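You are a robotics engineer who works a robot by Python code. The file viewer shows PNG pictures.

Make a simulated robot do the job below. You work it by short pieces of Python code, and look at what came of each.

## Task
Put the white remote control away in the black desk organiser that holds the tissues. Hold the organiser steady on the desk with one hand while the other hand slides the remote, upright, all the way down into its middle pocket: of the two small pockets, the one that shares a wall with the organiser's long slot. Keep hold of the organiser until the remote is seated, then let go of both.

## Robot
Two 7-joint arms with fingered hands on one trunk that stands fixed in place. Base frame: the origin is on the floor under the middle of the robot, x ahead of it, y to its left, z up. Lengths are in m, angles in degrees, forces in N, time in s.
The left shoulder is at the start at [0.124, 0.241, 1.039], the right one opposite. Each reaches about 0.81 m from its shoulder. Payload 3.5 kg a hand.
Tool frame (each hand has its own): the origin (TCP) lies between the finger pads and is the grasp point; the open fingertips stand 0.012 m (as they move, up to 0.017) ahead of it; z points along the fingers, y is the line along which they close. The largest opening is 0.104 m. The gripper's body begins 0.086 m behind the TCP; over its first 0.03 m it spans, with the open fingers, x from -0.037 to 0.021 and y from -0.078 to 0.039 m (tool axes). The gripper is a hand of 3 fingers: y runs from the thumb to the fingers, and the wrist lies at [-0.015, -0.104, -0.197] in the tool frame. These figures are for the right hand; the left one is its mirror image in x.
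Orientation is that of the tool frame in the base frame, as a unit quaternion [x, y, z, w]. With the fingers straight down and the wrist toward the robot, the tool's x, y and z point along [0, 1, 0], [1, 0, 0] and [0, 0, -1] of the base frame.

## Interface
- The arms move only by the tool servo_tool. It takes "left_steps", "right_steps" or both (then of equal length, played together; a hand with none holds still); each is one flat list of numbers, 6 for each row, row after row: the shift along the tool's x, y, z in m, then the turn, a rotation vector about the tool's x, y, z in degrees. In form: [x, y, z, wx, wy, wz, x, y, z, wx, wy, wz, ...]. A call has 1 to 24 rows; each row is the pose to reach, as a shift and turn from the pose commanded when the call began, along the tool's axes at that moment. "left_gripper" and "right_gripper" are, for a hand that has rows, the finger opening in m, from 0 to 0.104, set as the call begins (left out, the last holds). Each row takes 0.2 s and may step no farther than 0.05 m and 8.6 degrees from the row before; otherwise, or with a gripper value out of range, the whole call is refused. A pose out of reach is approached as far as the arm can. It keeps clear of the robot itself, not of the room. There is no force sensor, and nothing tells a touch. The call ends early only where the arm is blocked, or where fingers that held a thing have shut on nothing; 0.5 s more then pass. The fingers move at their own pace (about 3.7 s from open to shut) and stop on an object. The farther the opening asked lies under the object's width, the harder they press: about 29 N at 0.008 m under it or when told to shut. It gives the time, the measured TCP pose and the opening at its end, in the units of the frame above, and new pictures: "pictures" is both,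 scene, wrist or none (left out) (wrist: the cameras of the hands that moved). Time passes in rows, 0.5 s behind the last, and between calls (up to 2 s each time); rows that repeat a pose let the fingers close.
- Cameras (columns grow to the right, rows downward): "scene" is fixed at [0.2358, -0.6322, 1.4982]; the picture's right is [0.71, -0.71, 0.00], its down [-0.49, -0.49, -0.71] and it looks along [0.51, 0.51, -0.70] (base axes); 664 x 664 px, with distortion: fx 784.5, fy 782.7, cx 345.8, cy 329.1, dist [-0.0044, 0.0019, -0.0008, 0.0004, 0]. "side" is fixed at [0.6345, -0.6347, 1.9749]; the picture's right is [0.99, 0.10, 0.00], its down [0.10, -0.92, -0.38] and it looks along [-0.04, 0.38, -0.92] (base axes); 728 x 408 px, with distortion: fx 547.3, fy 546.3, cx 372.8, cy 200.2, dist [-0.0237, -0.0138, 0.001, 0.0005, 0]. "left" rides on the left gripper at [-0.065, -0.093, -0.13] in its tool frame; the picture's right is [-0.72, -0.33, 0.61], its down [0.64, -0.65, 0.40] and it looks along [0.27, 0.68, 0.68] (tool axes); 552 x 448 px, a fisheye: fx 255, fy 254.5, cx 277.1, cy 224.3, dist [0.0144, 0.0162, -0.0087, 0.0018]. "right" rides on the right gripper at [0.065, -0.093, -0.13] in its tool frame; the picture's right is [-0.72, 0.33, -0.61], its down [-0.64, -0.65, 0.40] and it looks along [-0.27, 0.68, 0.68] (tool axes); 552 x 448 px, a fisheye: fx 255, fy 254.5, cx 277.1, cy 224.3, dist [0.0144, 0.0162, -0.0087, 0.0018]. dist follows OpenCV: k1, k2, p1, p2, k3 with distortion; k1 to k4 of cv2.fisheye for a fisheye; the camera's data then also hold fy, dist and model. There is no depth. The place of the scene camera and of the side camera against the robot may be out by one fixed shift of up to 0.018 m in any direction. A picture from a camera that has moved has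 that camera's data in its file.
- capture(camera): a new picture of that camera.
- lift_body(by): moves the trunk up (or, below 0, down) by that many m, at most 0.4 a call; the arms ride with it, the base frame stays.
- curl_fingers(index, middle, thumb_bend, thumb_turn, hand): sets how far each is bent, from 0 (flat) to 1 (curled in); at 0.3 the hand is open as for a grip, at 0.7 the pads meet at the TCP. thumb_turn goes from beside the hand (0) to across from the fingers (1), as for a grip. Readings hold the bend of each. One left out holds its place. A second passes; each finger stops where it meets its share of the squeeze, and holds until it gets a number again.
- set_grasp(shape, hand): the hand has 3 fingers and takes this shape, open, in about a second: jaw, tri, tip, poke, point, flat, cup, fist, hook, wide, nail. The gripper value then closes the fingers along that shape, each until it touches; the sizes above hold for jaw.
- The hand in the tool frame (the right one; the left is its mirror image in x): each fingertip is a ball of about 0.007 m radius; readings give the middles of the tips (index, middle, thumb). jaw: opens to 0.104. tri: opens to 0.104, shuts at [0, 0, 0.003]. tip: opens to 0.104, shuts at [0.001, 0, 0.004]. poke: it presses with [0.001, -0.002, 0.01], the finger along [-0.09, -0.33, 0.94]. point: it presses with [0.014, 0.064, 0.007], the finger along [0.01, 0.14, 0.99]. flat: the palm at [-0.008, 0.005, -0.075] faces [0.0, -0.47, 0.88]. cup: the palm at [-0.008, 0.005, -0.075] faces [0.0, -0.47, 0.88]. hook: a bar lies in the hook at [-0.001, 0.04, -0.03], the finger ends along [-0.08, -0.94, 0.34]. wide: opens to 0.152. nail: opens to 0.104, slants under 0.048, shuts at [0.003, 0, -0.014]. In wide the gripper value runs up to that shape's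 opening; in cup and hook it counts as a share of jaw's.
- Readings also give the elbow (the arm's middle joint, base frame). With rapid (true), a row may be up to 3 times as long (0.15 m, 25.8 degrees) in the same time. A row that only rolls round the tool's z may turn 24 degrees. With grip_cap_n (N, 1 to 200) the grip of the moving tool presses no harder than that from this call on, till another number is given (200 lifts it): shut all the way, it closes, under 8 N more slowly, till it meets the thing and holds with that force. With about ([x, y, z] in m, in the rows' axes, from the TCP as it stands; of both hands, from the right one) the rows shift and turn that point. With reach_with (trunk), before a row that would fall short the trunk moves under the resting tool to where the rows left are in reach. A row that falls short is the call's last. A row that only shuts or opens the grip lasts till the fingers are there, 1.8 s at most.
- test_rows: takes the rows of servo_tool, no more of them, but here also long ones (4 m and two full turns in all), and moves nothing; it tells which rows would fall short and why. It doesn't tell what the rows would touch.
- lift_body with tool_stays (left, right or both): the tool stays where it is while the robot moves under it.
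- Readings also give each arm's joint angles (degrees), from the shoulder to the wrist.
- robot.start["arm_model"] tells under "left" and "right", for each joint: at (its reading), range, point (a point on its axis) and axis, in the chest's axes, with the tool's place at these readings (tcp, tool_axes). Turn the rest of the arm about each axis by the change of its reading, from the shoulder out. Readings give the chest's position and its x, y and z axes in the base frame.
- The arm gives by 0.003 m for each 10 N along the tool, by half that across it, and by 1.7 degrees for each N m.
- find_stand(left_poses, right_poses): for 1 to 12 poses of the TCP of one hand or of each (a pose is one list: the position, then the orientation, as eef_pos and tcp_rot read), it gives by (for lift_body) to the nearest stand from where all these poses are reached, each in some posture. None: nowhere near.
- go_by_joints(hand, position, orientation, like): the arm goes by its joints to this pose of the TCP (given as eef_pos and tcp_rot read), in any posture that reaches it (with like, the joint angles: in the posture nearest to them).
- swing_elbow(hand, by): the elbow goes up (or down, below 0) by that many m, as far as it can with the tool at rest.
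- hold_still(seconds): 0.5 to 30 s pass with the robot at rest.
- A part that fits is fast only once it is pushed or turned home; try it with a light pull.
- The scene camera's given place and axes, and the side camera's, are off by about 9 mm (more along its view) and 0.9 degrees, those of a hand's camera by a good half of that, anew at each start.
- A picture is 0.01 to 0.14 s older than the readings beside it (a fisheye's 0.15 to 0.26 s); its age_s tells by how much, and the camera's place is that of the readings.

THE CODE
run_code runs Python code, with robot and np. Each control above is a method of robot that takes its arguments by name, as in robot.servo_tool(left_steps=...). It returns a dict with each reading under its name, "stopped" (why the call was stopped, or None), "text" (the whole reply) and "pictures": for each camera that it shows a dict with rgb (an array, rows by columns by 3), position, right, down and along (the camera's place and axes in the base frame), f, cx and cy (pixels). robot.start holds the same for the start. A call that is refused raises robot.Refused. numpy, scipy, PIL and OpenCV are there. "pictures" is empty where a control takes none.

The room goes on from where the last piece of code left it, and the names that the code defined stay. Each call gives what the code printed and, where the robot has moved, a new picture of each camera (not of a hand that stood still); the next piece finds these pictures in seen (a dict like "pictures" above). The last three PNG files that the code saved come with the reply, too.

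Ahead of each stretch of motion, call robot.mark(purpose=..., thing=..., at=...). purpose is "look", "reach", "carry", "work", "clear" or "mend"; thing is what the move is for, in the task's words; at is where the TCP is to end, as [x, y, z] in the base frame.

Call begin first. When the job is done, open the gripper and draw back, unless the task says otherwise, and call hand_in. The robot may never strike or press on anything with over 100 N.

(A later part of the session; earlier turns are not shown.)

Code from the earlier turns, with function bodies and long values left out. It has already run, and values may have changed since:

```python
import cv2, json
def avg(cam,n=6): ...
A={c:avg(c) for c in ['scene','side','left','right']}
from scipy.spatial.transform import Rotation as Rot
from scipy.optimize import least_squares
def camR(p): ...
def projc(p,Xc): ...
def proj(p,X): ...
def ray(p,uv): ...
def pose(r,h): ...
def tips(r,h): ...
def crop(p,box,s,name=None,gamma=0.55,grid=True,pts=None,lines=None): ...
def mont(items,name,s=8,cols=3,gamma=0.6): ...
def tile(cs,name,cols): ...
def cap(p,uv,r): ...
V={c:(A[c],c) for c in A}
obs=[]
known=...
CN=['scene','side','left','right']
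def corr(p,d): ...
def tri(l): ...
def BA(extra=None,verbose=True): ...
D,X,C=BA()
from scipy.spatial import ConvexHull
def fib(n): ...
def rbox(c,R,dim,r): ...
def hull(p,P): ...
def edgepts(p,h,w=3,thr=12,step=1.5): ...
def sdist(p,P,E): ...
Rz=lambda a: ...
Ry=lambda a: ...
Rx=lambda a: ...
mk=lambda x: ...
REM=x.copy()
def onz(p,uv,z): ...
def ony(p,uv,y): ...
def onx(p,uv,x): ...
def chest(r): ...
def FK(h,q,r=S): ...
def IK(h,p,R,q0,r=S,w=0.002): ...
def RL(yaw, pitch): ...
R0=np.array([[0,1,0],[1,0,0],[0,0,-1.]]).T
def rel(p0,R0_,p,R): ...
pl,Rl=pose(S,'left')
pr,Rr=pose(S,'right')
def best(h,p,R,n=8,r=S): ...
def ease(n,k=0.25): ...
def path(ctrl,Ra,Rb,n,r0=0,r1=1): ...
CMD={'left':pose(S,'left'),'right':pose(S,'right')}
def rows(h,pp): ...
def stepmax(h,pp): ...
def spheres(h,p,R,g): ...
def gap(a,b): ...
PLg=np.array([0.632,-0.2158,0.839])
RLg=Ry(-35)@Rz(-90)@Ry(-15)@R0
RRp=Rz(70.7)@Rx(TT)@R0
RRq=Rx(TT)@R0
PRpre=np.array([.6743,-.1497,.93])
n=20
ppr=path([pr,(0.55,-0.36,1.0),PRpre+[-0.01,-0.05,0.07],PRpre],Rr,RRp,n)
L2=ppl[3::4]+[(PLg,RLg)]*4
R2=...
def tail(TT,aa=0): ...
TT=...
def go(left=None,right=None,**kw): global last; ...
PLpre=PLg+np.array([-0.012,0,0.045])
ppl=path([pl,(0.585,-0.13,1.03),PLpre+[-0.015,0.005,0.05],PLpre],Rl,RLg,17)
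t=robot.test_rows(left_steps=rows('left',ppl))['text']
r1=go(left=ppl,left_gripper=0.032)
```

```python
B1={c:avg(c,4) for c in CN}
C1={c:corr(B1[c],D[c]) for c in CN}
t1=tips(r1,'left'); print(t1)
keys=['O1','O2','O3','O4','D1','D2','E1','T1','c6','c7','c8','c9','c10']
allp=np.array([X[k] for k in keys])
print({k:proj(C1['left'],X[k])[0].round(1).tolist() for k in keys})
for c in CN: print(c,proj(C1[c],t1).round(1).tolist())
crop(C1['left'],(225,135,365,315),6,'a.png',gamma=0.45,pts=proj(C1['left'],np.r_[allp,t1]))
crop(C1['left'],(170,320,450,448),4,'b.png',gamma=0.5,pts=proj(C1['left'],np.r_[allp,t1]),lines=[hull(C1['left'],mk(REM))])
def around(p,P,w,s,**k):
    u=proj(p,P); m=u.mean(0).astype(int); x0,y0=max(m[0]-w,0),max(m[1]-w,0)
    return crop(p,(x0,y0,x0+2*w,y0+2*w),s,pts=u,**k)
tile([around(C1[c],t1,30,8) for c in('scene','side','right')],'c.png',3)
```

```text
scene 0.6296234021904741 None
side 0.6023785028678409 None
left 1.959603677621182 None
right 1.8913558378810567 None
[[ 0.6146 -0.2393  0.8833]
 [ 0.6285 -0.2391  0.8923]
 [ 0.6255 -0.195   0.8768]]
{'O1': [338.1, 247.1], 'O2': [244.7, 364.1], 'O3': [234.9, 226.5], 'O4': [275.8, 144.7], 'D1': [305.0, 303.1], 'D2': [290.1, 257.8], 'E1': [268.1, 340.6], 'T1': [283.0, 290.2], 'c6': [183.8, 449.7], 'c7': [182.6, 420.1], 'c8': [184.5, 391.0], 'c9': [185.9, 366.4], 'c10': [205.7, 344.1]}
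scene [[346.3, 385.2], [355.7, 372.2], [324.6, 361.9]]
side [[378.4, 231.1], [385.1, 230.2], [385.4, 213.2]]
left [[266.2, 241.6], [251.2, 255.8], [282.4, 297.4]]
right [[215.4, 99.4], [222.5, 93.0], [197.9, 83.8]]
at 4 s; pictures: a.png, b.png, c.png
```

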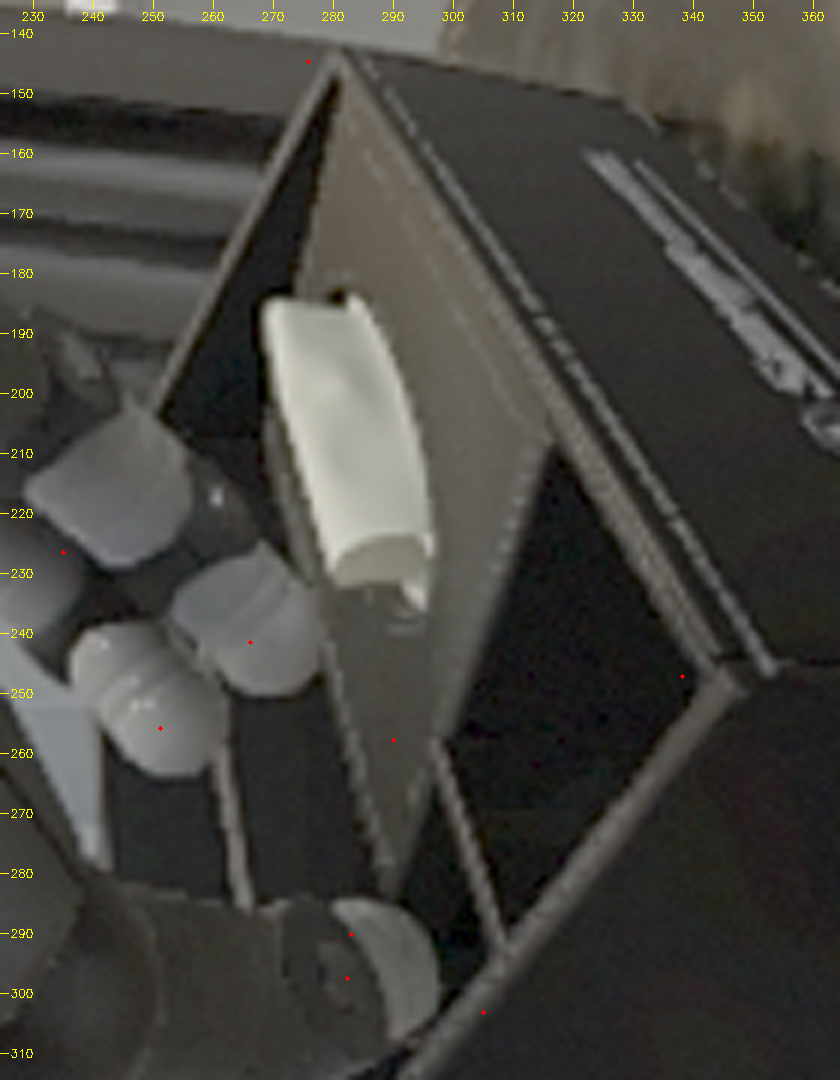

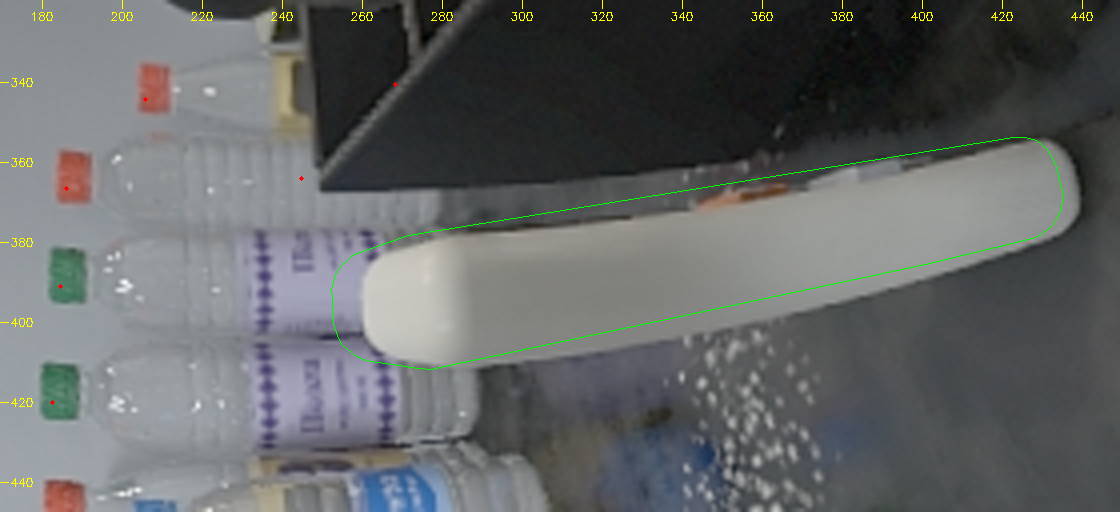

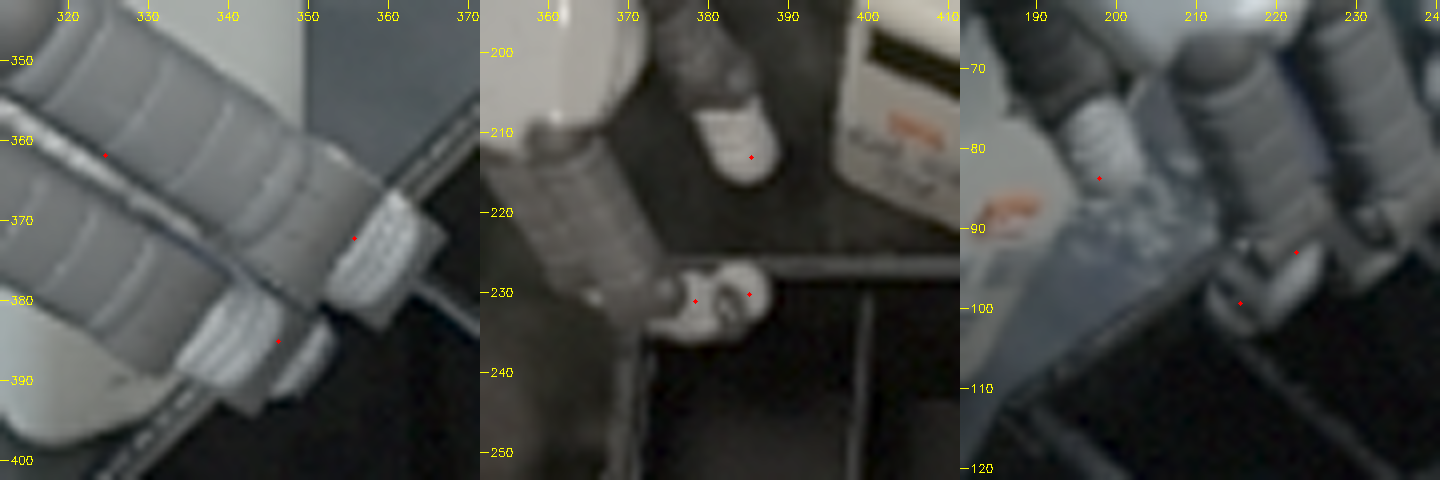

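```python
V['left1']=(B1['left'],'left')
for n,uv in dict(O1=(345.8,247.5),O4=(280.8,144.5),D2=(297.5,258.2),O2=(250.5,364.8)).items(): obs.append((n,'left1',uv,0.9))
for n,uv in dict(c7=(184.5,417),c8=(186.5,388),c9=(188,363.5),c10=(208,341.5)).items(): obs.append((n,'left1',cap(B1['left'],uv,11),0.5))
known+=[(t1[0],'left1',(268.6,240.3),1.3),(t1[1],'left1',(253,254.5),1.3),(t1[2],'left1',(285.3,296.7),2),(t1[2],'side',(384.7,213),0.7),(t1[1],'side',(384.3,229.8),0.7),(t1[2],'right',(199,83),1.2)]
Xold=X
D,X,C=BA()
```

```text
rms 0.6555380571892829
scene [-6.1 -3.   5.3] [-0.29 -0.32 -0.34]
side [ 5.  -5.5 10. ] [ 0.44  0.27 -0.02]
left [ 5.7  1.7 -0.5] [-0.79  0.52 -0.07]
right [0.5 5.7 0.2] [-0.42  0.13 -0.34]
D1 [ 0.6614 -0.2189  0.8405] [1.  1.  1.1] []
D2 [ 0.6624 -0.28    0.8404] [0.8 0.8 1. ] [('left', [-1.0, 0.4]), ('left1', [-2.1, -0.4])]
E1 [ 0.7167 -0.2189  0.8618] [1.4 1.1 1.6] []
O1 [ 0.5984 -0.2143  0.836 ] [0.7 0.7 0.8] [('left', [-1.2, 1.3])]
O2 [ 0.7583 -0.2145  0.8794] [1.1 0.8 0.9] [('left1', [-0.6, -1.2])]
O3 [ 0.7593 -0.4833  0.8797] [1.3 1.2 1. ] []
O4 [ 0.5999 -0.4838  0.8353] [0.9 1.1 1. ] [('left1', [-1.6, -0.0])]
St1 [ 0.7061 -0.2952  0.8356] [1.2 0.9 1.2] []
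St2 [ 0.6106 -0.2957  0.8358] [1.  0.9 1.2] []
T1 [ 0.7123 -0.2842  0.8369] [1.2 1.  1.5] []
c1 [1.1107 0.1626 0.9694] [3.2 2.7 2.7] []
c10 [ 1.083  -0.4359  0.9214] [2.1 1.6 1.4] []
c11 [ 1.0284 -0.1543  0.9225] [2.  1.2 1.6] []
c2 [1.1093 0.0985 0.9691] [2.9 2.  2.2] []
c3 [1.0919 0.0281 0.9666] [2.6 1.7 2. ] []
c4 [ 1.0851 -0.0392  0.9697] [2.4 1.5 1.9] []
c5 [ 1.0879 -0.1046  0.9668] [2.2 1.4 1.6] []
c6 [ 1.098  -0.1745  0.9671] [2.2 1.4 1.6] []
c7 [ 1.0952 -0.2414  0.9717] [2.  1.3 1.3] []
c8 [ 1.0849 -0.3074  0.9687] [2.  1.4 1.4] []
c9 [ 1.0921 -0.3744  0.9684] [2.  1.5 1.4] []
sBL [ 0.6545 -0.1537  0.8509] [1.2 1.2 1.5] []
sBR [ 0.6877 -0.1644  0.8508] [1.3 1.1 1.5] []
sTL [ 0.6554 -0.153   0.8761] [1.2 1.1 1.4] []
sTR [ 0.6879 -0.1641  0.8759] [1.2 1.1 1.4] []
scene [-0.7 -1.7]; scene [-0.4  0.4]; scene [ 1.9 -0. ]; scene [ 0.  -2.2]; scene [-0.7 -0.4]; side [ 0.4 -0.3]; side [0.  0.3]; left [ 3.8 -1.8]; left [ 0.9 -1. ]; right [ 0.6 -0. ]; right [-0.2 -0.6]; right [ 1.3 -2. ]; left1 [-0.1  0.1]; left1 [ 0.5 -0.1]; left1 [-0.5 -0.9]; side [0.4 0.1]; side [0.4 0.2]; right [ 0.2 -0.1];
at 4 s; pictures: none, as the robot has not moved
```

```python
PLg=np.array([0.6335,-0.2135,0.834])
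robot.mark(purpose='reach',thing='black desk organiser',at=PLg.tolist())
r2=go(left=path([CMD['left'][0],PLg],RLg,RLg,6),left_gripper=0.024)
B2={c:avg(c,3) for c in CN}; C2={c:corr(B2[c],D[c]) for c in CN}
t2=tips(r2,'left'); print(t2)
tile([around(C2[c],t2,w,s,gamma=0.45) for c,w,s in(('scene',48,5),('side',30,8),('right',40,6),('left',60,4))],'c.png',2)
```

```text
left err mm [ 0.6  1.3 -0.1] deg [0.03 0.26 0.12]
None
time_s: 5.3
left_eef_pos: [0.6341, -0.2122, 0.8339]
left_tcp_rot: [0.946, -0.038, 0.296, 0.124]
left_finger_gap: 0.022
left_shape: jaw
left_bend: [0.61, 0.6, 0.62, 1.0]
left_fingertips: [[-0.0058, 0.0194, 0.0039], [0.0106, 0.0199, 0.0035], [0.0004, -0.0189, 0.0026]]
left_joint angles: [96.7, -5.5, -86.5, 61.6, 77.1, -29.4, -39.2]
left_elbow: [0.4162, 0.1823, 0.991]
right_eef_pos: [0.366, -0.3969, 0.9843]
right_tcp_rot: [0.707, 0.708, -0.001, 0.001]
right_finger_gap: 0.1036
right_shape: jaw
right_bend: [0.3, 0.3, 0.3, 0.97]
right_fingertips: [[0.006, 0.0576, 0.0029], [-0.0105, 0.0593, 0.0036], [-0.0004, -0.0588, 0.002]]
right_joint angles: [7.1, 72.3, 62.1, 138.1, 92.1, -108.2, 33.8]
right_elbow: [0.1258, -0.5343, 0.9685]
left joints allow a turn about the tool's z of: [30.0, 0.0]
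trunk travel left (down, up): [-0.139, 0.615]
chest position: [0.1044, 0.0008, 1.0436]
chest axes: [[0.9563, 0.0, -0.2923], [0.0, 1.0, 0.0], [0.2923, 0.0, 0.9563]]
scene 0.5619079218700661 None
side 0.5368811871875043 None
left 1.5890608057827547 None
right 3.661645066060965 None
[[ 0.6287 -0.232   0.8316]
 [ 0.6418 -0.2323  0.8414]
 [ 0.6386 -0.1946  0.8281]]
at 5 s; pictures: scene, left, side, c.png
```

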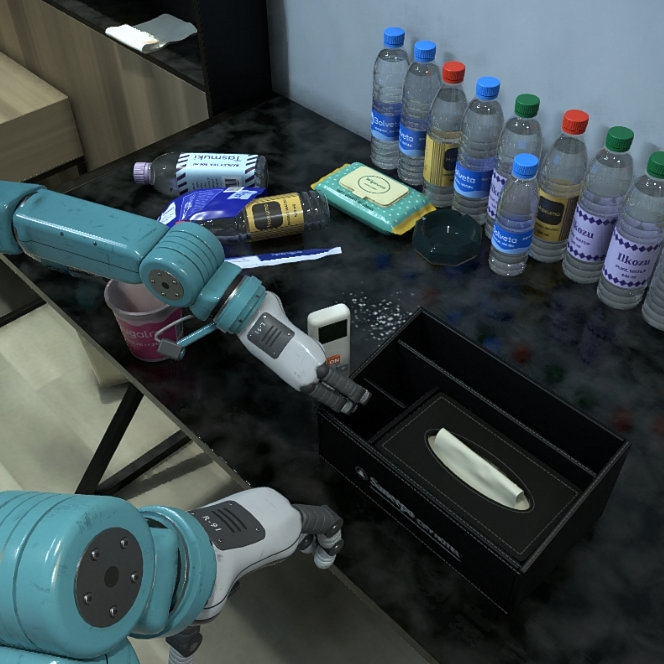

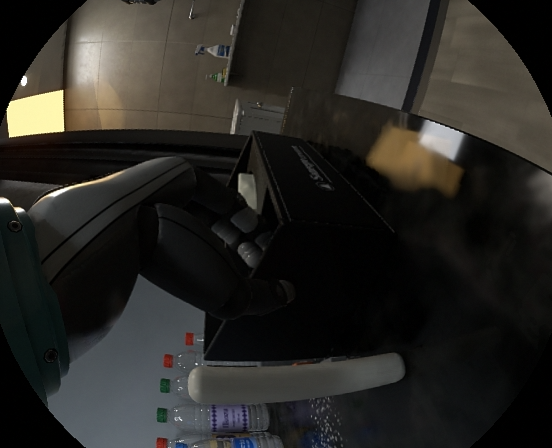

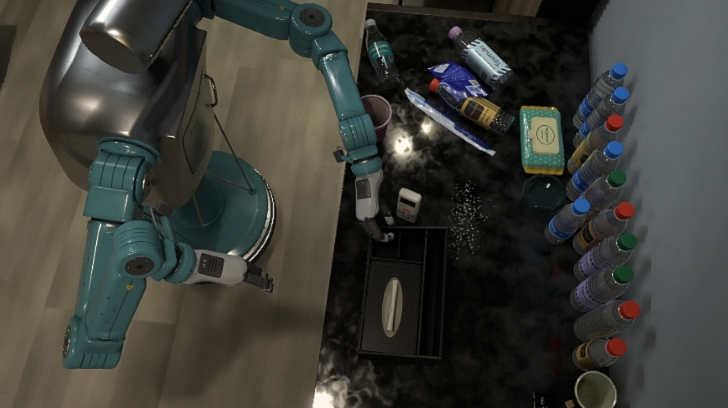

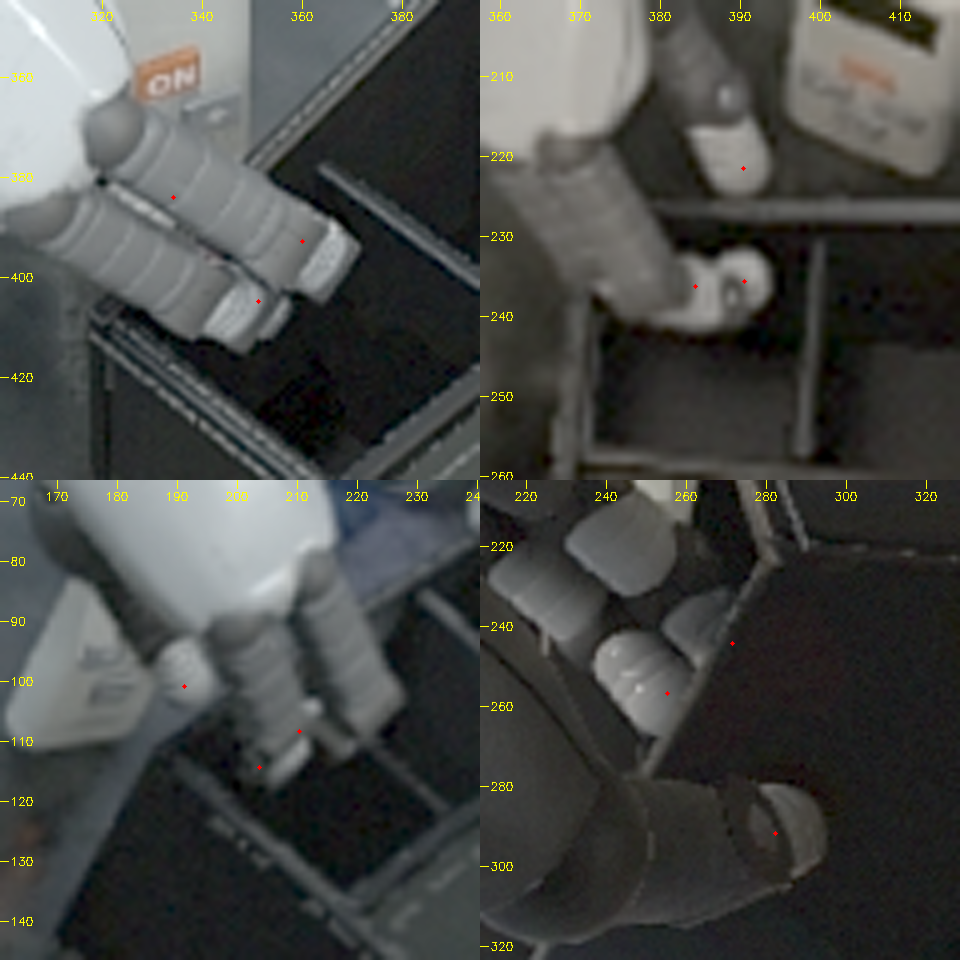

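```python
robot.mark(purpose='work',thing='black desk organiser',at=PLg.tolist())
r3=go(left=[CMD['left']],left_gripper=0.0,grip_cap_n=12)
B3={c:avg(c,3) for c in CN}; C3={c:corr(B3[c],D[c]) for c in CN}
t3=tips(r3,'left'); print(t3)
ok=np.array([X[k] for k in('O1','O2','O3','O4','D1','D2','E1')])
tile([around(C3[c],t3,w,s,gamma=0.45) for c,w,s in(('scene',48,5),('side',30,8),('right',40,6),('left',60,4))],'c.png',2)
def shift(a,b,box):
    x0,y0,x1,y1=box; f=lambda p:np.sqrt(p['rgb'][y0:y1,x0:x1].astype(np.float32).mean(2))
    w=np.eye(2,3,dtype=np.float32); cc,w=cv2.findTransformECC(f(a),f(b),w,cv2.MOTION_TRANSLATION); return w[:,2].round(2),round(cc,3)
for bx_ in((395,295,450,350),(590,420,645,480),(490,540,550,600)): print(shift(A['scene'],B3['scene'],bx_))
```

```text
left err mm [ 0.8  1.3 -0.1] deg [0.1  0.16 0.28]
None
time_s: 6.9
left_eef_pos: [0.6343, -0.2122, 0.8339]
left_tcp_rot: [0.946, -0.037, 0.297, 0.123]
left_finger_gap: 0.0031
left_shape: jaw
left_bend: [0.69, 0.68, 0.69, 1.0]
left_fingertips: [[-0.0056, 0.0095, 0.0038], [0.0111, 0.0092, 0.0044], [0.0002, -0.0086, 0.0032]]
left_joint angles: [96.8, -5.5, -86.6, 61.6, 77.1, -29.4, -39.2]
left_elbow: [0.4162, 0.1823, 0.991]
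right_eef_pos: [0.3661, -0.3969, 0.9843]
right_tcp_rot: [0.707, 0.708, -0.001, 0.001]
right_finger_gap: 0.1036
right_shape: jaw
right_bend: [0.3, 0.3, 0.3, 0.97]
right_fingertips: [[0.006, 0.0576, 0.0029], [-0.0105, 0.0593, 0.0036], [-0.0004, -0.0588, 0.002]]
right_joint angles: [7.1, 72.3, 62.1, 138.1, 92.1, -108.2, 33.8]
right_elbow: [0.1258, -0.5343, 0.9685]
left joints allow a turn about the tool's z of: [30.0, 0.0]
trunk travel left (down, up): [-0.139, 0.615]
chest position: [0.1044, 0.0008, 1.0436]
chest axes: [[0.9563, 0.0, -0.2924], [0.0, 1.0, 0.0], [0.2924, 0.0, 0.9563]]
scene 0.5622712964197035 None
side 0.5369916462435117 None
left 2.3771594845959143 None
right 2.205151644563993 None
[[ 0.6304 -0.2224  0.8297]
 [ 0.6445 -0.2222  0.8387]
 [ 0.6375 -0.2047  0.8297]]
(array([-0.,  0.], dtype=float32), 1.0)
(array([ 0.01, -0.  ], dtype=float32), 1.0)
(array([-0.02,  0.  ], dtype=float32), 1.0)
at 7 s; pictures: scene, left, side, c.png
```

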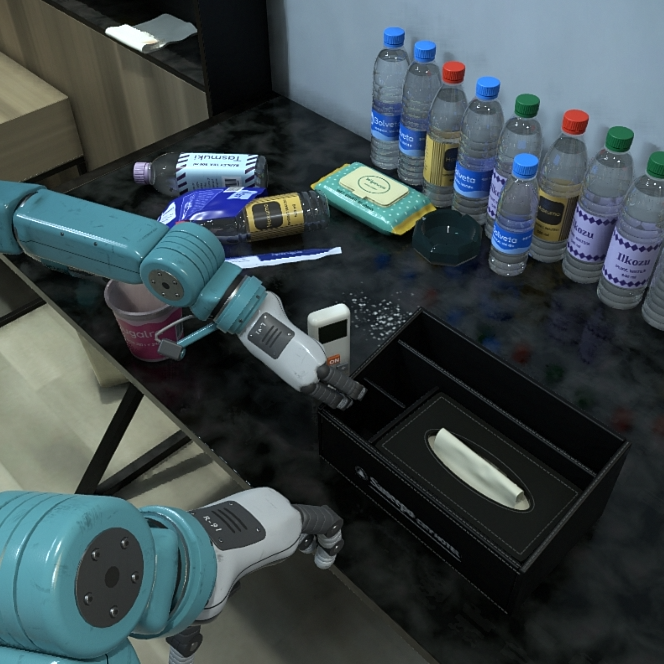

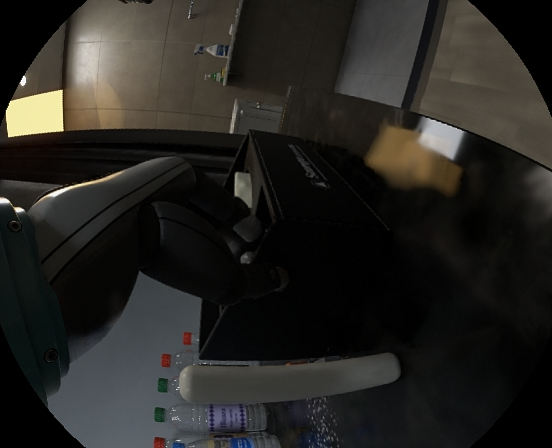

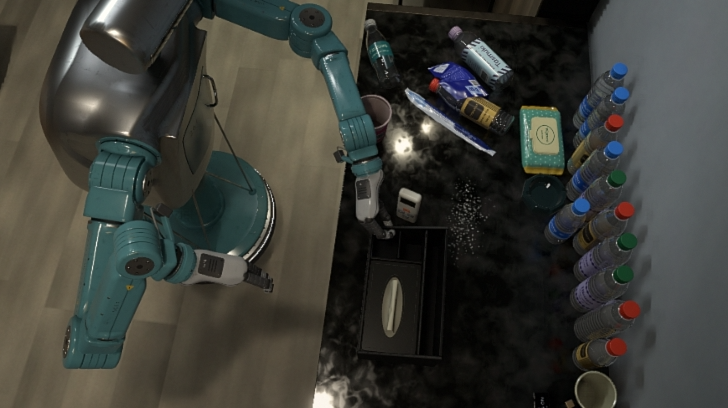

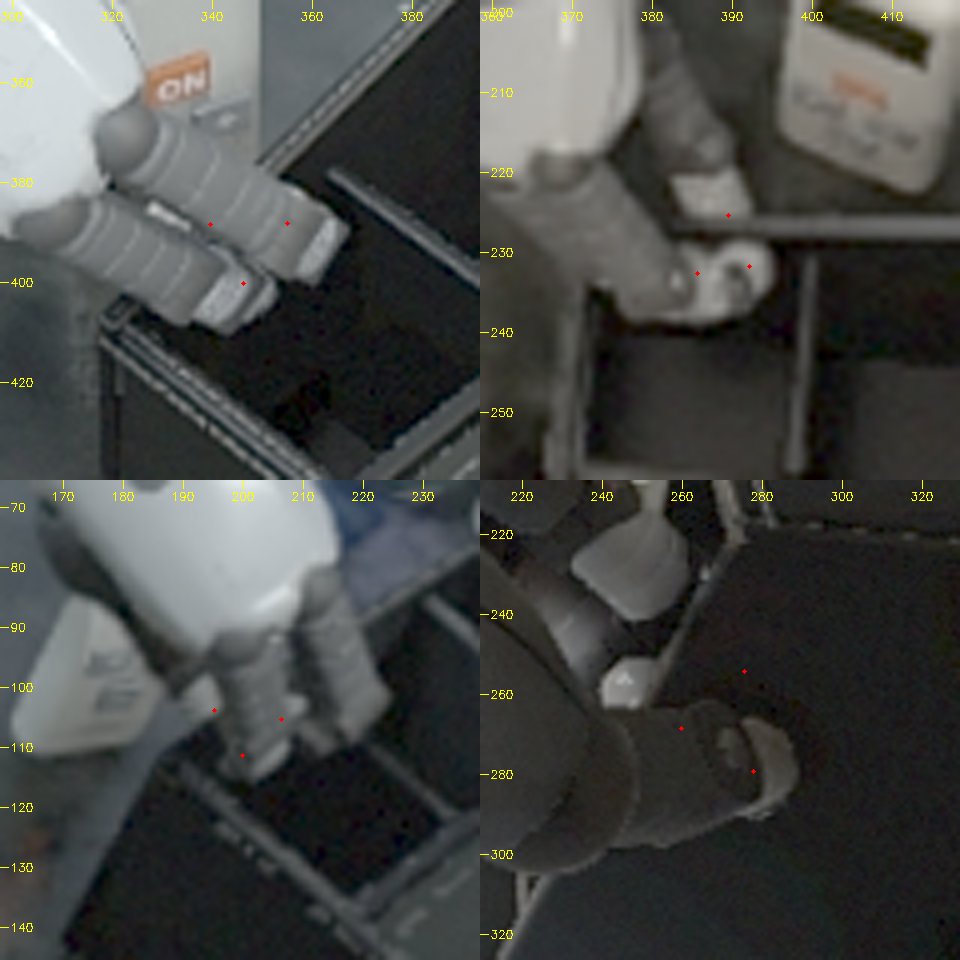

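```python
print([(c,B3[c]['age_s'],B2[c]['age_s']) for c in CN])
obs=[o for o in obs if o[1]!='left1']; known=[o for o in known if o[1]!='left1']; V.pop('left1')
D,X,C=BA(verbose=False)
B3['left']=avg('left',8); C3={c:corr(B3[c],D[c]) for c in CN}
allp=np.array([X[k] for k in keys])
def hull(p,P,dens=0.01):
    Q=P-p['position']; z=Q.mean(0); z/=np.linalg.norm(z); a=np.cross(z,[0.3,0.1,1]); a/=np.linalg.norm(a); b=np.cross(z,a)
    u=np.c_[Q@a,Q@b]/(Q@z)[:,None]; h=u[ConvexHull(u).vertices]; h=np.r_[h,h[:1]]; o=[]
    for s,e in zip(h[:-1],h[1:]):
        n=int(np.linalg.norm(e-s)/dens)+1
        o+=[s+(e-s)*k/n for k in range(n)]
    o=np.array(o+[o[0]]); return proj(p,p['position']+z+o[:,:1]*a+o[:,1:]*b)
crop(C3['left'],(140,115,420,425),4,'a.png',gamma=0.4,pts=proj(C3['left'],allp),lines=[hull(C3['left'],mk(REM))])
print({k:proj(C3['left'],X[k])[0].round(1).tolist() for k in keys})
```

```text
[('scene', 0.064, 0.065), ('side', 0.11, 0.111), ('left', 0.242, 0.243), ('right', 0.194, 0.195)]
left 2.260505841700285 None
{'O1': [271.1, 221.3], 'O2': [196.6, 354.2], 'O3': [208.6, 216.3], 'O4': [246.9, 131.0], 'D1': [247.7, 287.9], 'D2': [243.0, 241.5], 'E1': [216.3, 329.2], 'T1': [241.0, 277.9], 'c6': [157.8, 444.9], 'c7': [158.0, 414.8], 'c8': [161.2, 385.3], 'c9': [164.4, 360.5], 'c10': [185.4, 338.6]}
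at 7 s; pictures: a.png
```

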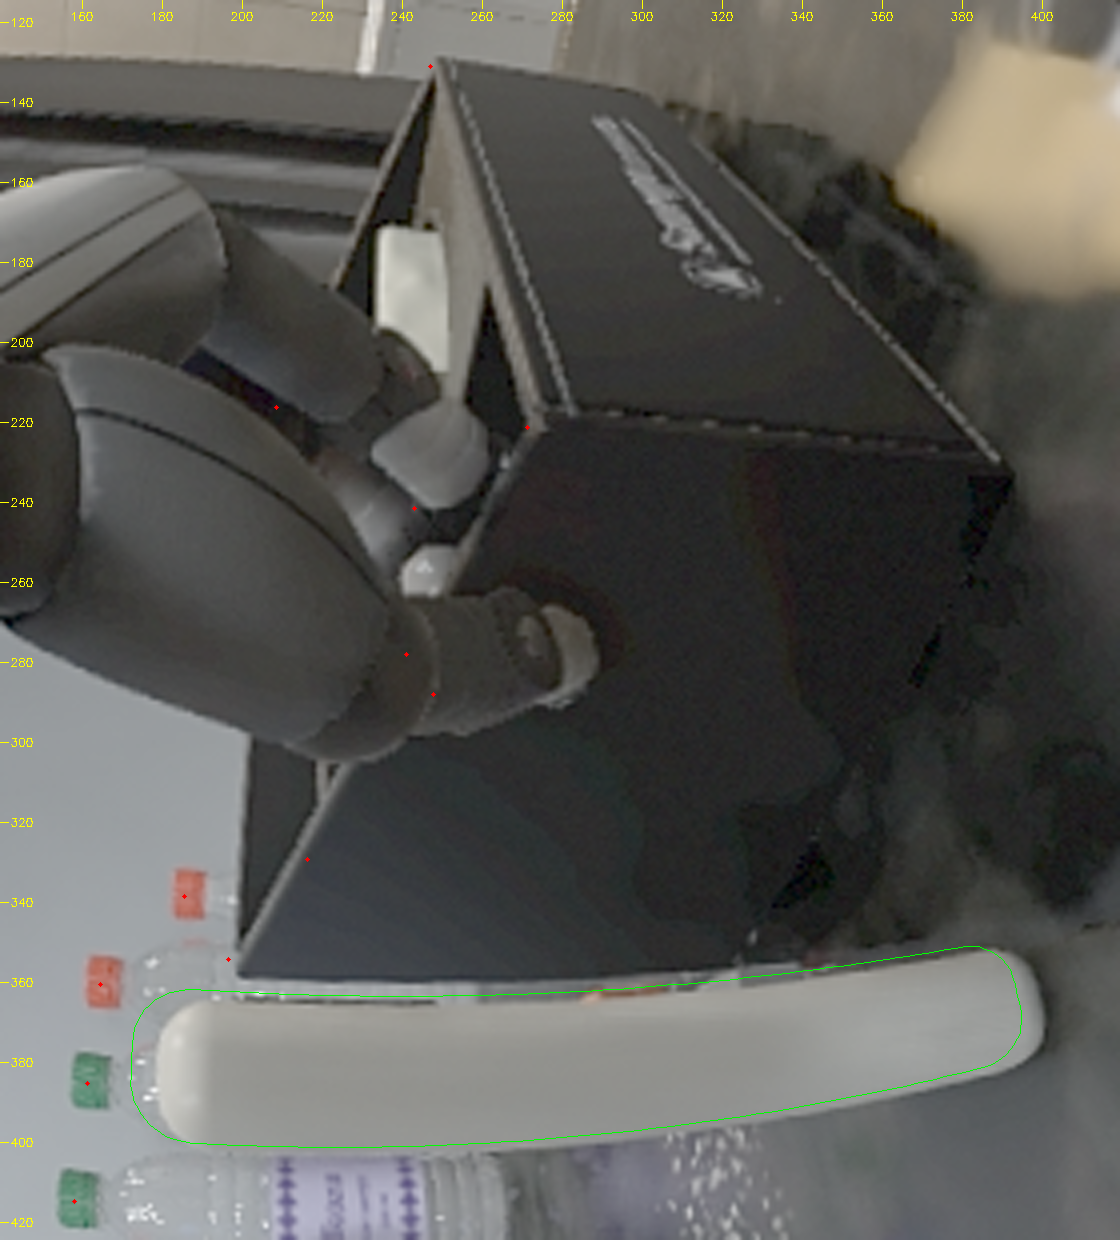

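```python
V['left3']=(B3['left'],'left')
for n,uv in dict(O1=(273.8,219.5),O4=(249,130),O2=(200,356)).items(): obs.append((n,'left3',uv,1.0))
for n,uv in dict(c7=(159.5,414),c8=(162,384.5),c9=(165.5,360),c10=(187,338)).items(): obs.append((n,'left3',cap(B3['left'],uv,11),0.5))
V['left1']=(B1['left'],'left')
known+=[(t1[0],'left1',(268.6,240.3),1.3),(t1[1],'left1',(253,254.5),1.3)]
D,X,C=BA(verbose=False)
def rays(p,U):
    K=np.array([[p['f'],0,p['cx']],[0,p['fy'],p['cy']],[0,0,1]]); pt=np.array(U,float).reshape(-1,1,2)
    n=(cv2.fisheye.undistortPoints if p['model']=='fisheye' else cv2.undistortPoints)(pt,K,np.array(p['dist'])).reshape(-1,2)
    v=np.c_[n,np.ones(len(n))]@camR(p).T; return v/np.linalg.norm(v,axis=1,keepdims=True)
def sdist(p,P,E):
    Q=P-p['position']; z=Q.mean(0); z/=np.linalg.norm(z); a=np.cross(z,[0.3,0.1,1]); a/=np.linalg.norm(a); b=np.cross(z,a)
    eq=ConvexHull(np.c_[Q@a,Q@b]/(Q@z)[:,None]).equations; v=rays(p,E); e=np.c_[v@a,v@b]/(v@z)[:,None]
    return (e@eq[:,:2].T+eq[:,2]).max(1)*p['f']
def fitrem(x,views,ws=(5,3,2)):
    for w in ws:
        E={c:edgepts(C[c],hull(C[c],mk(x)),w) for c in views}
        s=least_squares(lambda x:np.concatenate([sdist(C[c],mk(x),E[c]) for c in views]),x,loss='soft_l1',f_scale=0.4,x_scale=[.001]*3+[1]+[.001]*4,diff_step=1e-4); x=s.x
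    print(x.round(4),np.sqrt(np.mean(s.fun**2)),'bottom',x[2]-x[6]/2,'top',x[2]+x[6]/2); return x,E
REM2,E=fitrem(REM+[0,0,-.002,0,0,0,0,0],CN+['left3'])
for k in('O1','O2','O3','O4','D1','D2','E1','T1'): print(k,X[k])
for c in CN: print(c,(D[c][:3]*1000).round(1),np.degrees(D[c][3:]).round(2))
crop(C['left3'],(140,320,420,425),4,'a.png',gamma=0.5,lines=[hull(C['left3'],mk(REM2))])
q0=np.array(r3['right_joint angles'])
for Wp,hd in(((0.60,-0.33,1.0),25),((0.63,-0.30,1.0),35)):
    Wp=np.array(Wp); WR=Rz(hd)@Rx(2)@R0
    q1,e=IK('right',Wp,WR,np.array([88,45,-35,85,80,-95,5.]),r3,w=0.01); print(q1.round(0),e)
    for s in np.linspace(0,1,9):
        p,R,pts=FK('right',q0+(q1-q0)*s,r3); print(p.round(3),R[:,2].round(2),pts[3].round(2),gap(spheres('left',PLg,RLg,.005),spheres('right',p,R,.104))[0])
```

```text
[  0.6755  -0.1482   0.8197 -20.3387   0.05     0.0211   0.1376   0.0083] 0.33945053069518155 bottom 0.750903749590064 top 0.8884908524053284
O1 [ 0.5985 -0.2148  0.8383]
O2 [ 0.7588 -0.2145  0.8803]
O3 [ 0.7594 -0.4829  0.8805]
O4 [ 0.5993 -0.4837  0.8378]
D1 [ 0.6613 -0.2195  0.8426]
D2 [ 0.6622 -0.2803  0.8426]
E1 [ 0.7169 -0.2191  0.8632]
T1 [ 0.713  -0.2838  0.8376]
scene [-7.3 -1.3  6.5] [-0.12 -0.22 -0.34]
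side [ 4.9 -8.5  9.6] [0.3  0.29 0.  ]
left [6.6 3.  1.5] [-0.41  0.41 -0.02]
right [0.9 5.9 1.3] [-0.26  0.08 -0.17]
[ 92.  52. -33.  90.  77. -97.   4.] 0.0004489933876843371
[ 0.365 -0.396  0.983] [-0. -0. -1.] [ 0.13 -0.53  0.97] 0.219
[ 0.39  -0.399  0.982] [ 0.01  0.09 -1.  ] [ 0.14 -0.53  0.95] 0.205
[ 0.418 -0.398  0.979] [ 0.01  0.16 -0.99] [ 0.17 -0.52  0.94] 0.186
[ 0.448 -0.392  0.977] [ 0.    0.2  -0.98] [ 0.19 -0.52  0.94] 0.165
[ 0.48  -0.382  0.976] [-0.01  0.23 -0.97] [ 0.22 -0.51  0.94] 0.142
[ 0.513 -0.369  0.977] [-0.02  0.22 -0.97] [ 0.25 -0.5   0.95] 0.121
[ 0.544 -0.353  0.982] [-0.03  0.19 -0.98] [ 0.28 -0.49  0.96] 0.105
[ 0.573 -0.34   0.989] [-0.03  0.12 -0.99] [ 0.3  -0.48  0.98] 0.099
[ 0.6  -0.33  1.  ] [-0.01  0.03 -1.  ] [ 0.32 -0.47  1.01] 0.105
[ 96.  44. -36.  80.  77. -96.  -7.] 0.001276352297488079
[ 0.365 -0.396  0.983] [-0. -0. -1.] [ 0.13 -0.53  0.97] 0.219
[ 0.392 -0.402  0.98 ] [ 0.01  0.11 -0.99] [ 0.14 -0.53  0.95] 0.205
[ 0.424 -0.402  0.976] [ 0.01  0.2  -0.98] [ 0.17 -0.52  0.93] 0.185
[ 0.459 -0.394  0.972] [-0.    0.26 -0.97] [ 0.2  -0.51  0.93] 0.16
[ 0.496 -0.38   0.969] [-0.02  0.29 -0.96] [ 0.23 -0.5   0.93] 0.131
[ 0.533 -0.359  0.97 ] [-0.04  0.28 -0.96] [ 0.27 -0.49  0.94] 0.105
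[ 0.569 -0.336  0.975] [-0.05  0.23 -0.97] [ 0.3  -0.47  0.95] 0.086
[ 0.601 -0.315  0.985] [-0.04  0.15 -0.99] [ 0.33 -0.45  0.98] 0.083
[ 0.63 -0.3   1.  ] [-0.02  0.03 -1.  ] [ 0.35 -0.44  1.02] 0.095
at 7 s; pictures: a.png
```

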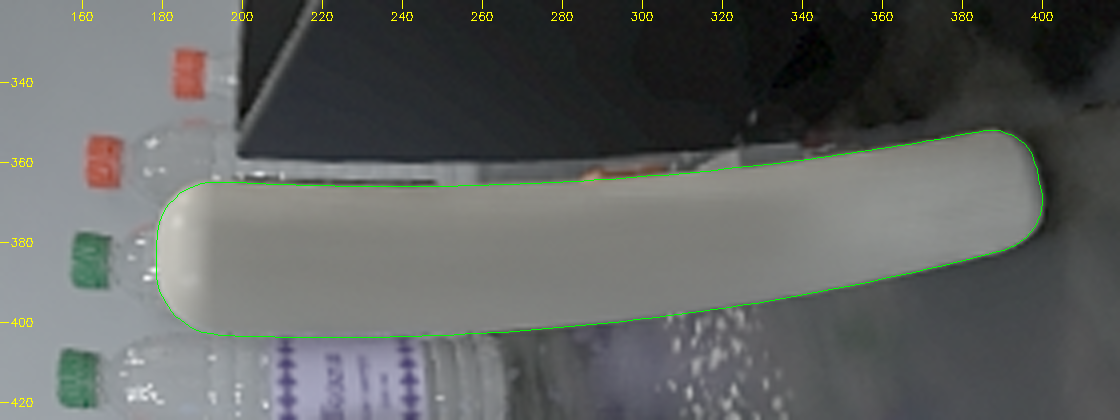

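```python
TT=3
RRq=Rx(TT)@R0; RRp=Rz(70.0)@RRq
PRg=np.array([0.6755,-0.1483,0.876])
Wp=np.array([0.60,-0.33,0.995]); WR=Rz(25)@Rx(2)@R0
robot.mark(purpose='reach',thing='white remote control',at=PRg.tolist())
r4=robot.go_by_joints(hand='right',position=Wp.tolist(),orientation=Rot.from_matrix(WR).as_quat().tolist(),like=[92,52,-33,90,77,-97,4])
print(r4['stopped'],r4['text'])
CMD['right']=(Wp,WR)
PRpre=PRg+[0,0,0.045]
ppr=path([Wp,(0.665,-0.26,1.0),PRpre+[0.005,-0.01,0.065],PRpre],WR,RRp,13)
print(stepmax('right',ppr),[float(gap(spheres('left',PLg,RLg,.005),spheres('right',*b,max(.046,.104-.0056*i)))[0]) for i,b in enumerate(ppr)])
tl_=[(np.array(p),R) for p,R in((PRg,RRp),(PRg+[0,0,.05],RRp),(PRg+[0,0,.13],Rz(-20)@RRp),((.687,-.25,1.01),RRq),((.687,-.25,.94),RRq),((.687,-.25,.88),RRq))]
print(robot.test_rows(right_steps=rows('right',ppr+tl_))['text'])
```

```text
None time_s: 10.1
left_eef_pos: [0.634, -0.2123, 0.8342]
left_tcp_rot: [0.946, -0.037, 0.297, 0.123]
left_finger_gap: 0.0009
left_shape: jaw
left_bend: [0.69, 0.68, 0.7, 1.0]
left_fingertips: [[-0.0056, 0.0095, 0.0038], [0.0112, 0.0096, 0.0036], [0.0002, -0.0086, 0.0032]]
left_joint angles: [96.5, -5.6, -86.6, 61.3, 77.3, -29.3, -39.5]
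left_elbow: [0.4142, 0.1806, 0.9913]
right_eef_pos: [0.6002, -0.3286, 0.9947]
right_tcp_rot: [0.537, 0.844, 0.009, -0.016]
right_finger_gap: 0.1037
right_shape: jaw
right_bend: [0.3, 0.3, 0.3, 0.97]
right_fingertips: [[0.006, 0.0576, 0.0029], [-0.0105, 0.0593, 0.0036], [-0.0004, -0.0588, 0.002]]
right_joint angles: [91.7, 53.7, -36.1, 91.4, 78.4, -94.1, 4.6]
right_elbow: [0.317, -0.4731, 1.0098]
trunk travel left (down, up): [-0.139, 0.615]
chest position: [0.1049, -0.0003, 1.0455]
chest axes: [[0.9569, 0.0, -0.2905], [0.0, 1.0, -0.0001], [0.2905, 0.0001, 0.9569]]
(np.float64(0.022), np.float64(4.2)) [0.1, 0.095, 0.089, 0.084, 0.081, 0.069, 0.058, 0.05, 0.045, 0.042, 0.041, 0.041, 0.04]
every row is in reach
right fingertips at the last pose, as now bent (base frame): [[0.745, -0.244, 0.877], [0.746, -0.261, 0.875], [0.628, -0.25, 0.878]]
at 10 s; pictures: scene, right, side
```

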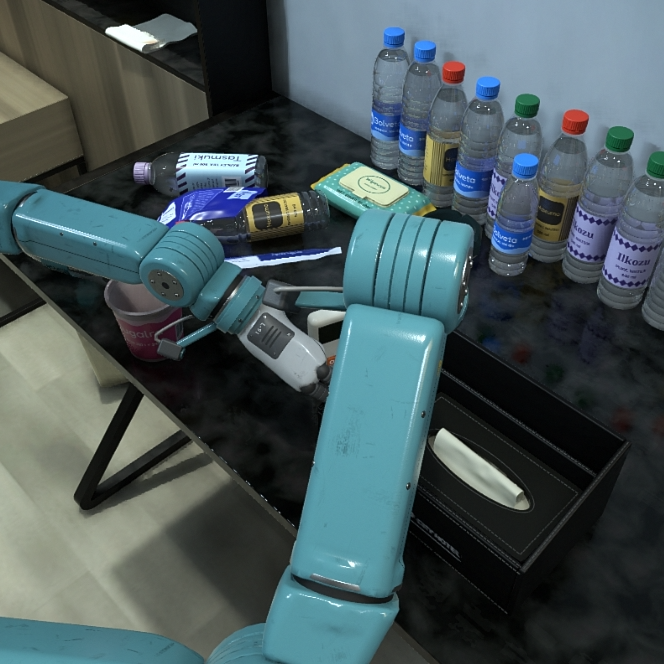

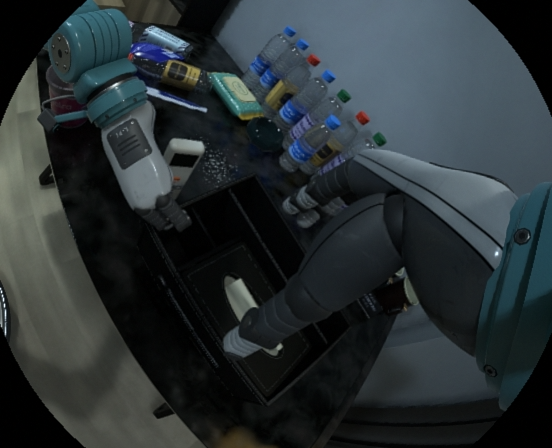

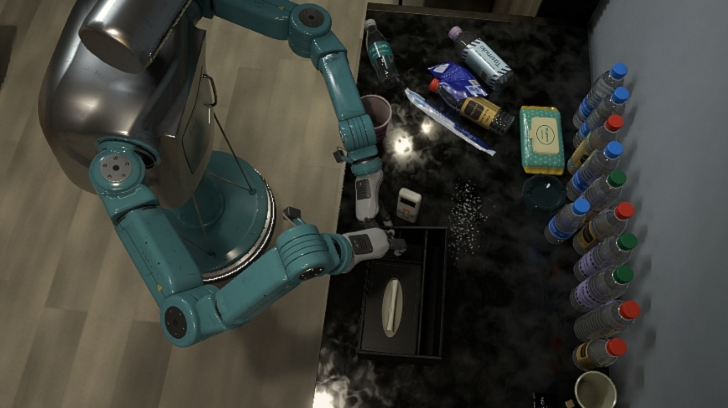

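```python
B4={c:avg(c,5) for c in ('right','left')}
robot.mark(purpose='reach',thing='white remote control',at=PRg.tolist())
r5=go(right=ppr,right_gripper=0.046)
r5=robot.hold_still(seconds=0.5); print(r5['right_eef_pos'],r5['right_tcp_rot'],r5['right_finger_gap'],r5['left_finger_gap'])
B5={c:avg(c,5) for c in CN}; C5={c:corr(B5[c],D[c]) for c in CN}
t5=tips(r5,'right'); print(t5)
keys=['O1','O2','O3','O4','D1','D2','E1','T1','St1','St2','sTL','sTR','sBL','sBR']+['c%d'%i for i in range(1,12)]
allp=np.array([X[k] for k in keys])
p4=corr(B4['right'],D['right'])
crop(p4,(130,120,330,290),5,'a.png',gamma=0.45,pts=proj(p4,allp),lines=[hull(p4,mk(REM2))])
crop(C5['right'],(200,200,440,448),4,'b.png',gamma=0.45,pts=proj(C5['right'],np.r_[allp,t5]),lines=[hull(C5['right'],mk(REM2))])
crop(C5['left'],(60,200,320,448),4,'c.png',gamma=0.45,pts=proj(C5['left'],np.r_[allp,t5]),lines=[hull(C5['left'],mk(REM2))])
```

```text
right 1.7514181144274659 None
left 2.2680816334192566 None
right err mm [ 1.2 -0.2 -0.8] deg [-0.21 -0.17  0.19]
None
time_s: 13.1
left_eef_pos: [0.634, -0.2122, 0.8343]
left_tcp_rot: [0.946, -0.037, 0.297, 0.123]
left_finger_gap: 0.0008
left_shape: jaw
left_bend: [0.69, 0.68, 0.7, 1.0]
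left_fingertips: [[-0.0056, 0.0095, 0.0038], [0.0112, 0.0096, 0.0036], [0.0002, -0.0086, 0.0032]]
left_joint angles: [96.5, -5.6, -86.6, 61.3, 77.2, -29.3, -39.5]
left_elbow: [0.4198, 0.1848, 0.9888]
right_eef_pos: [0.6767, -0.1485, 0.9202]
right_tcp_rot: [0.172, 0.985, 0.003, -0.024]
right_finger_gap: 0.0463
right_shape: jaw
right_bend: [0.53, 0.52, 0.51, 1.0]
right_fingertips: [[0.0057, 0.0307, 0.0043], [-0.0113, 0.03, 0.0034], [0.0, -0.0306, 0.0023]]
right_joint angles: [97.0, 19.5, -43.4, 52.6, 82.1, -91.6, -41.7]
right_elbow: [0.4133, -0.322, 1.0102]
right joints allow a turn about the tool's z of: [150.0, -20.0]
trunk travel left (down, up): [-0.139, 0.615]
chest position: [0.1049, -0.0004, 1.0455]
chest axes: [[0.9569, 0.0, -0.2905], [0.0, 1.0, 0.0], [0.2905, 0.0, 0.9569]]
[0.6767, -0.1487, 0.9204] [0.173, 0.985, 0.004, -0.024] 0.0463 0.0008
scene 0.6656707575475737 None
side 0.6386557482229087 None
left 2.416950123799079 None
right 2.355665134409466 None
[[ 0.6816 -0.1178  0.9164]
 [ 0.6974 -0.1243  0.9164]
 [ 0.6662 -0.1774  0.9181]]
at 14 s; pictures: scene, right, side, a.png, b.png, c.png
```

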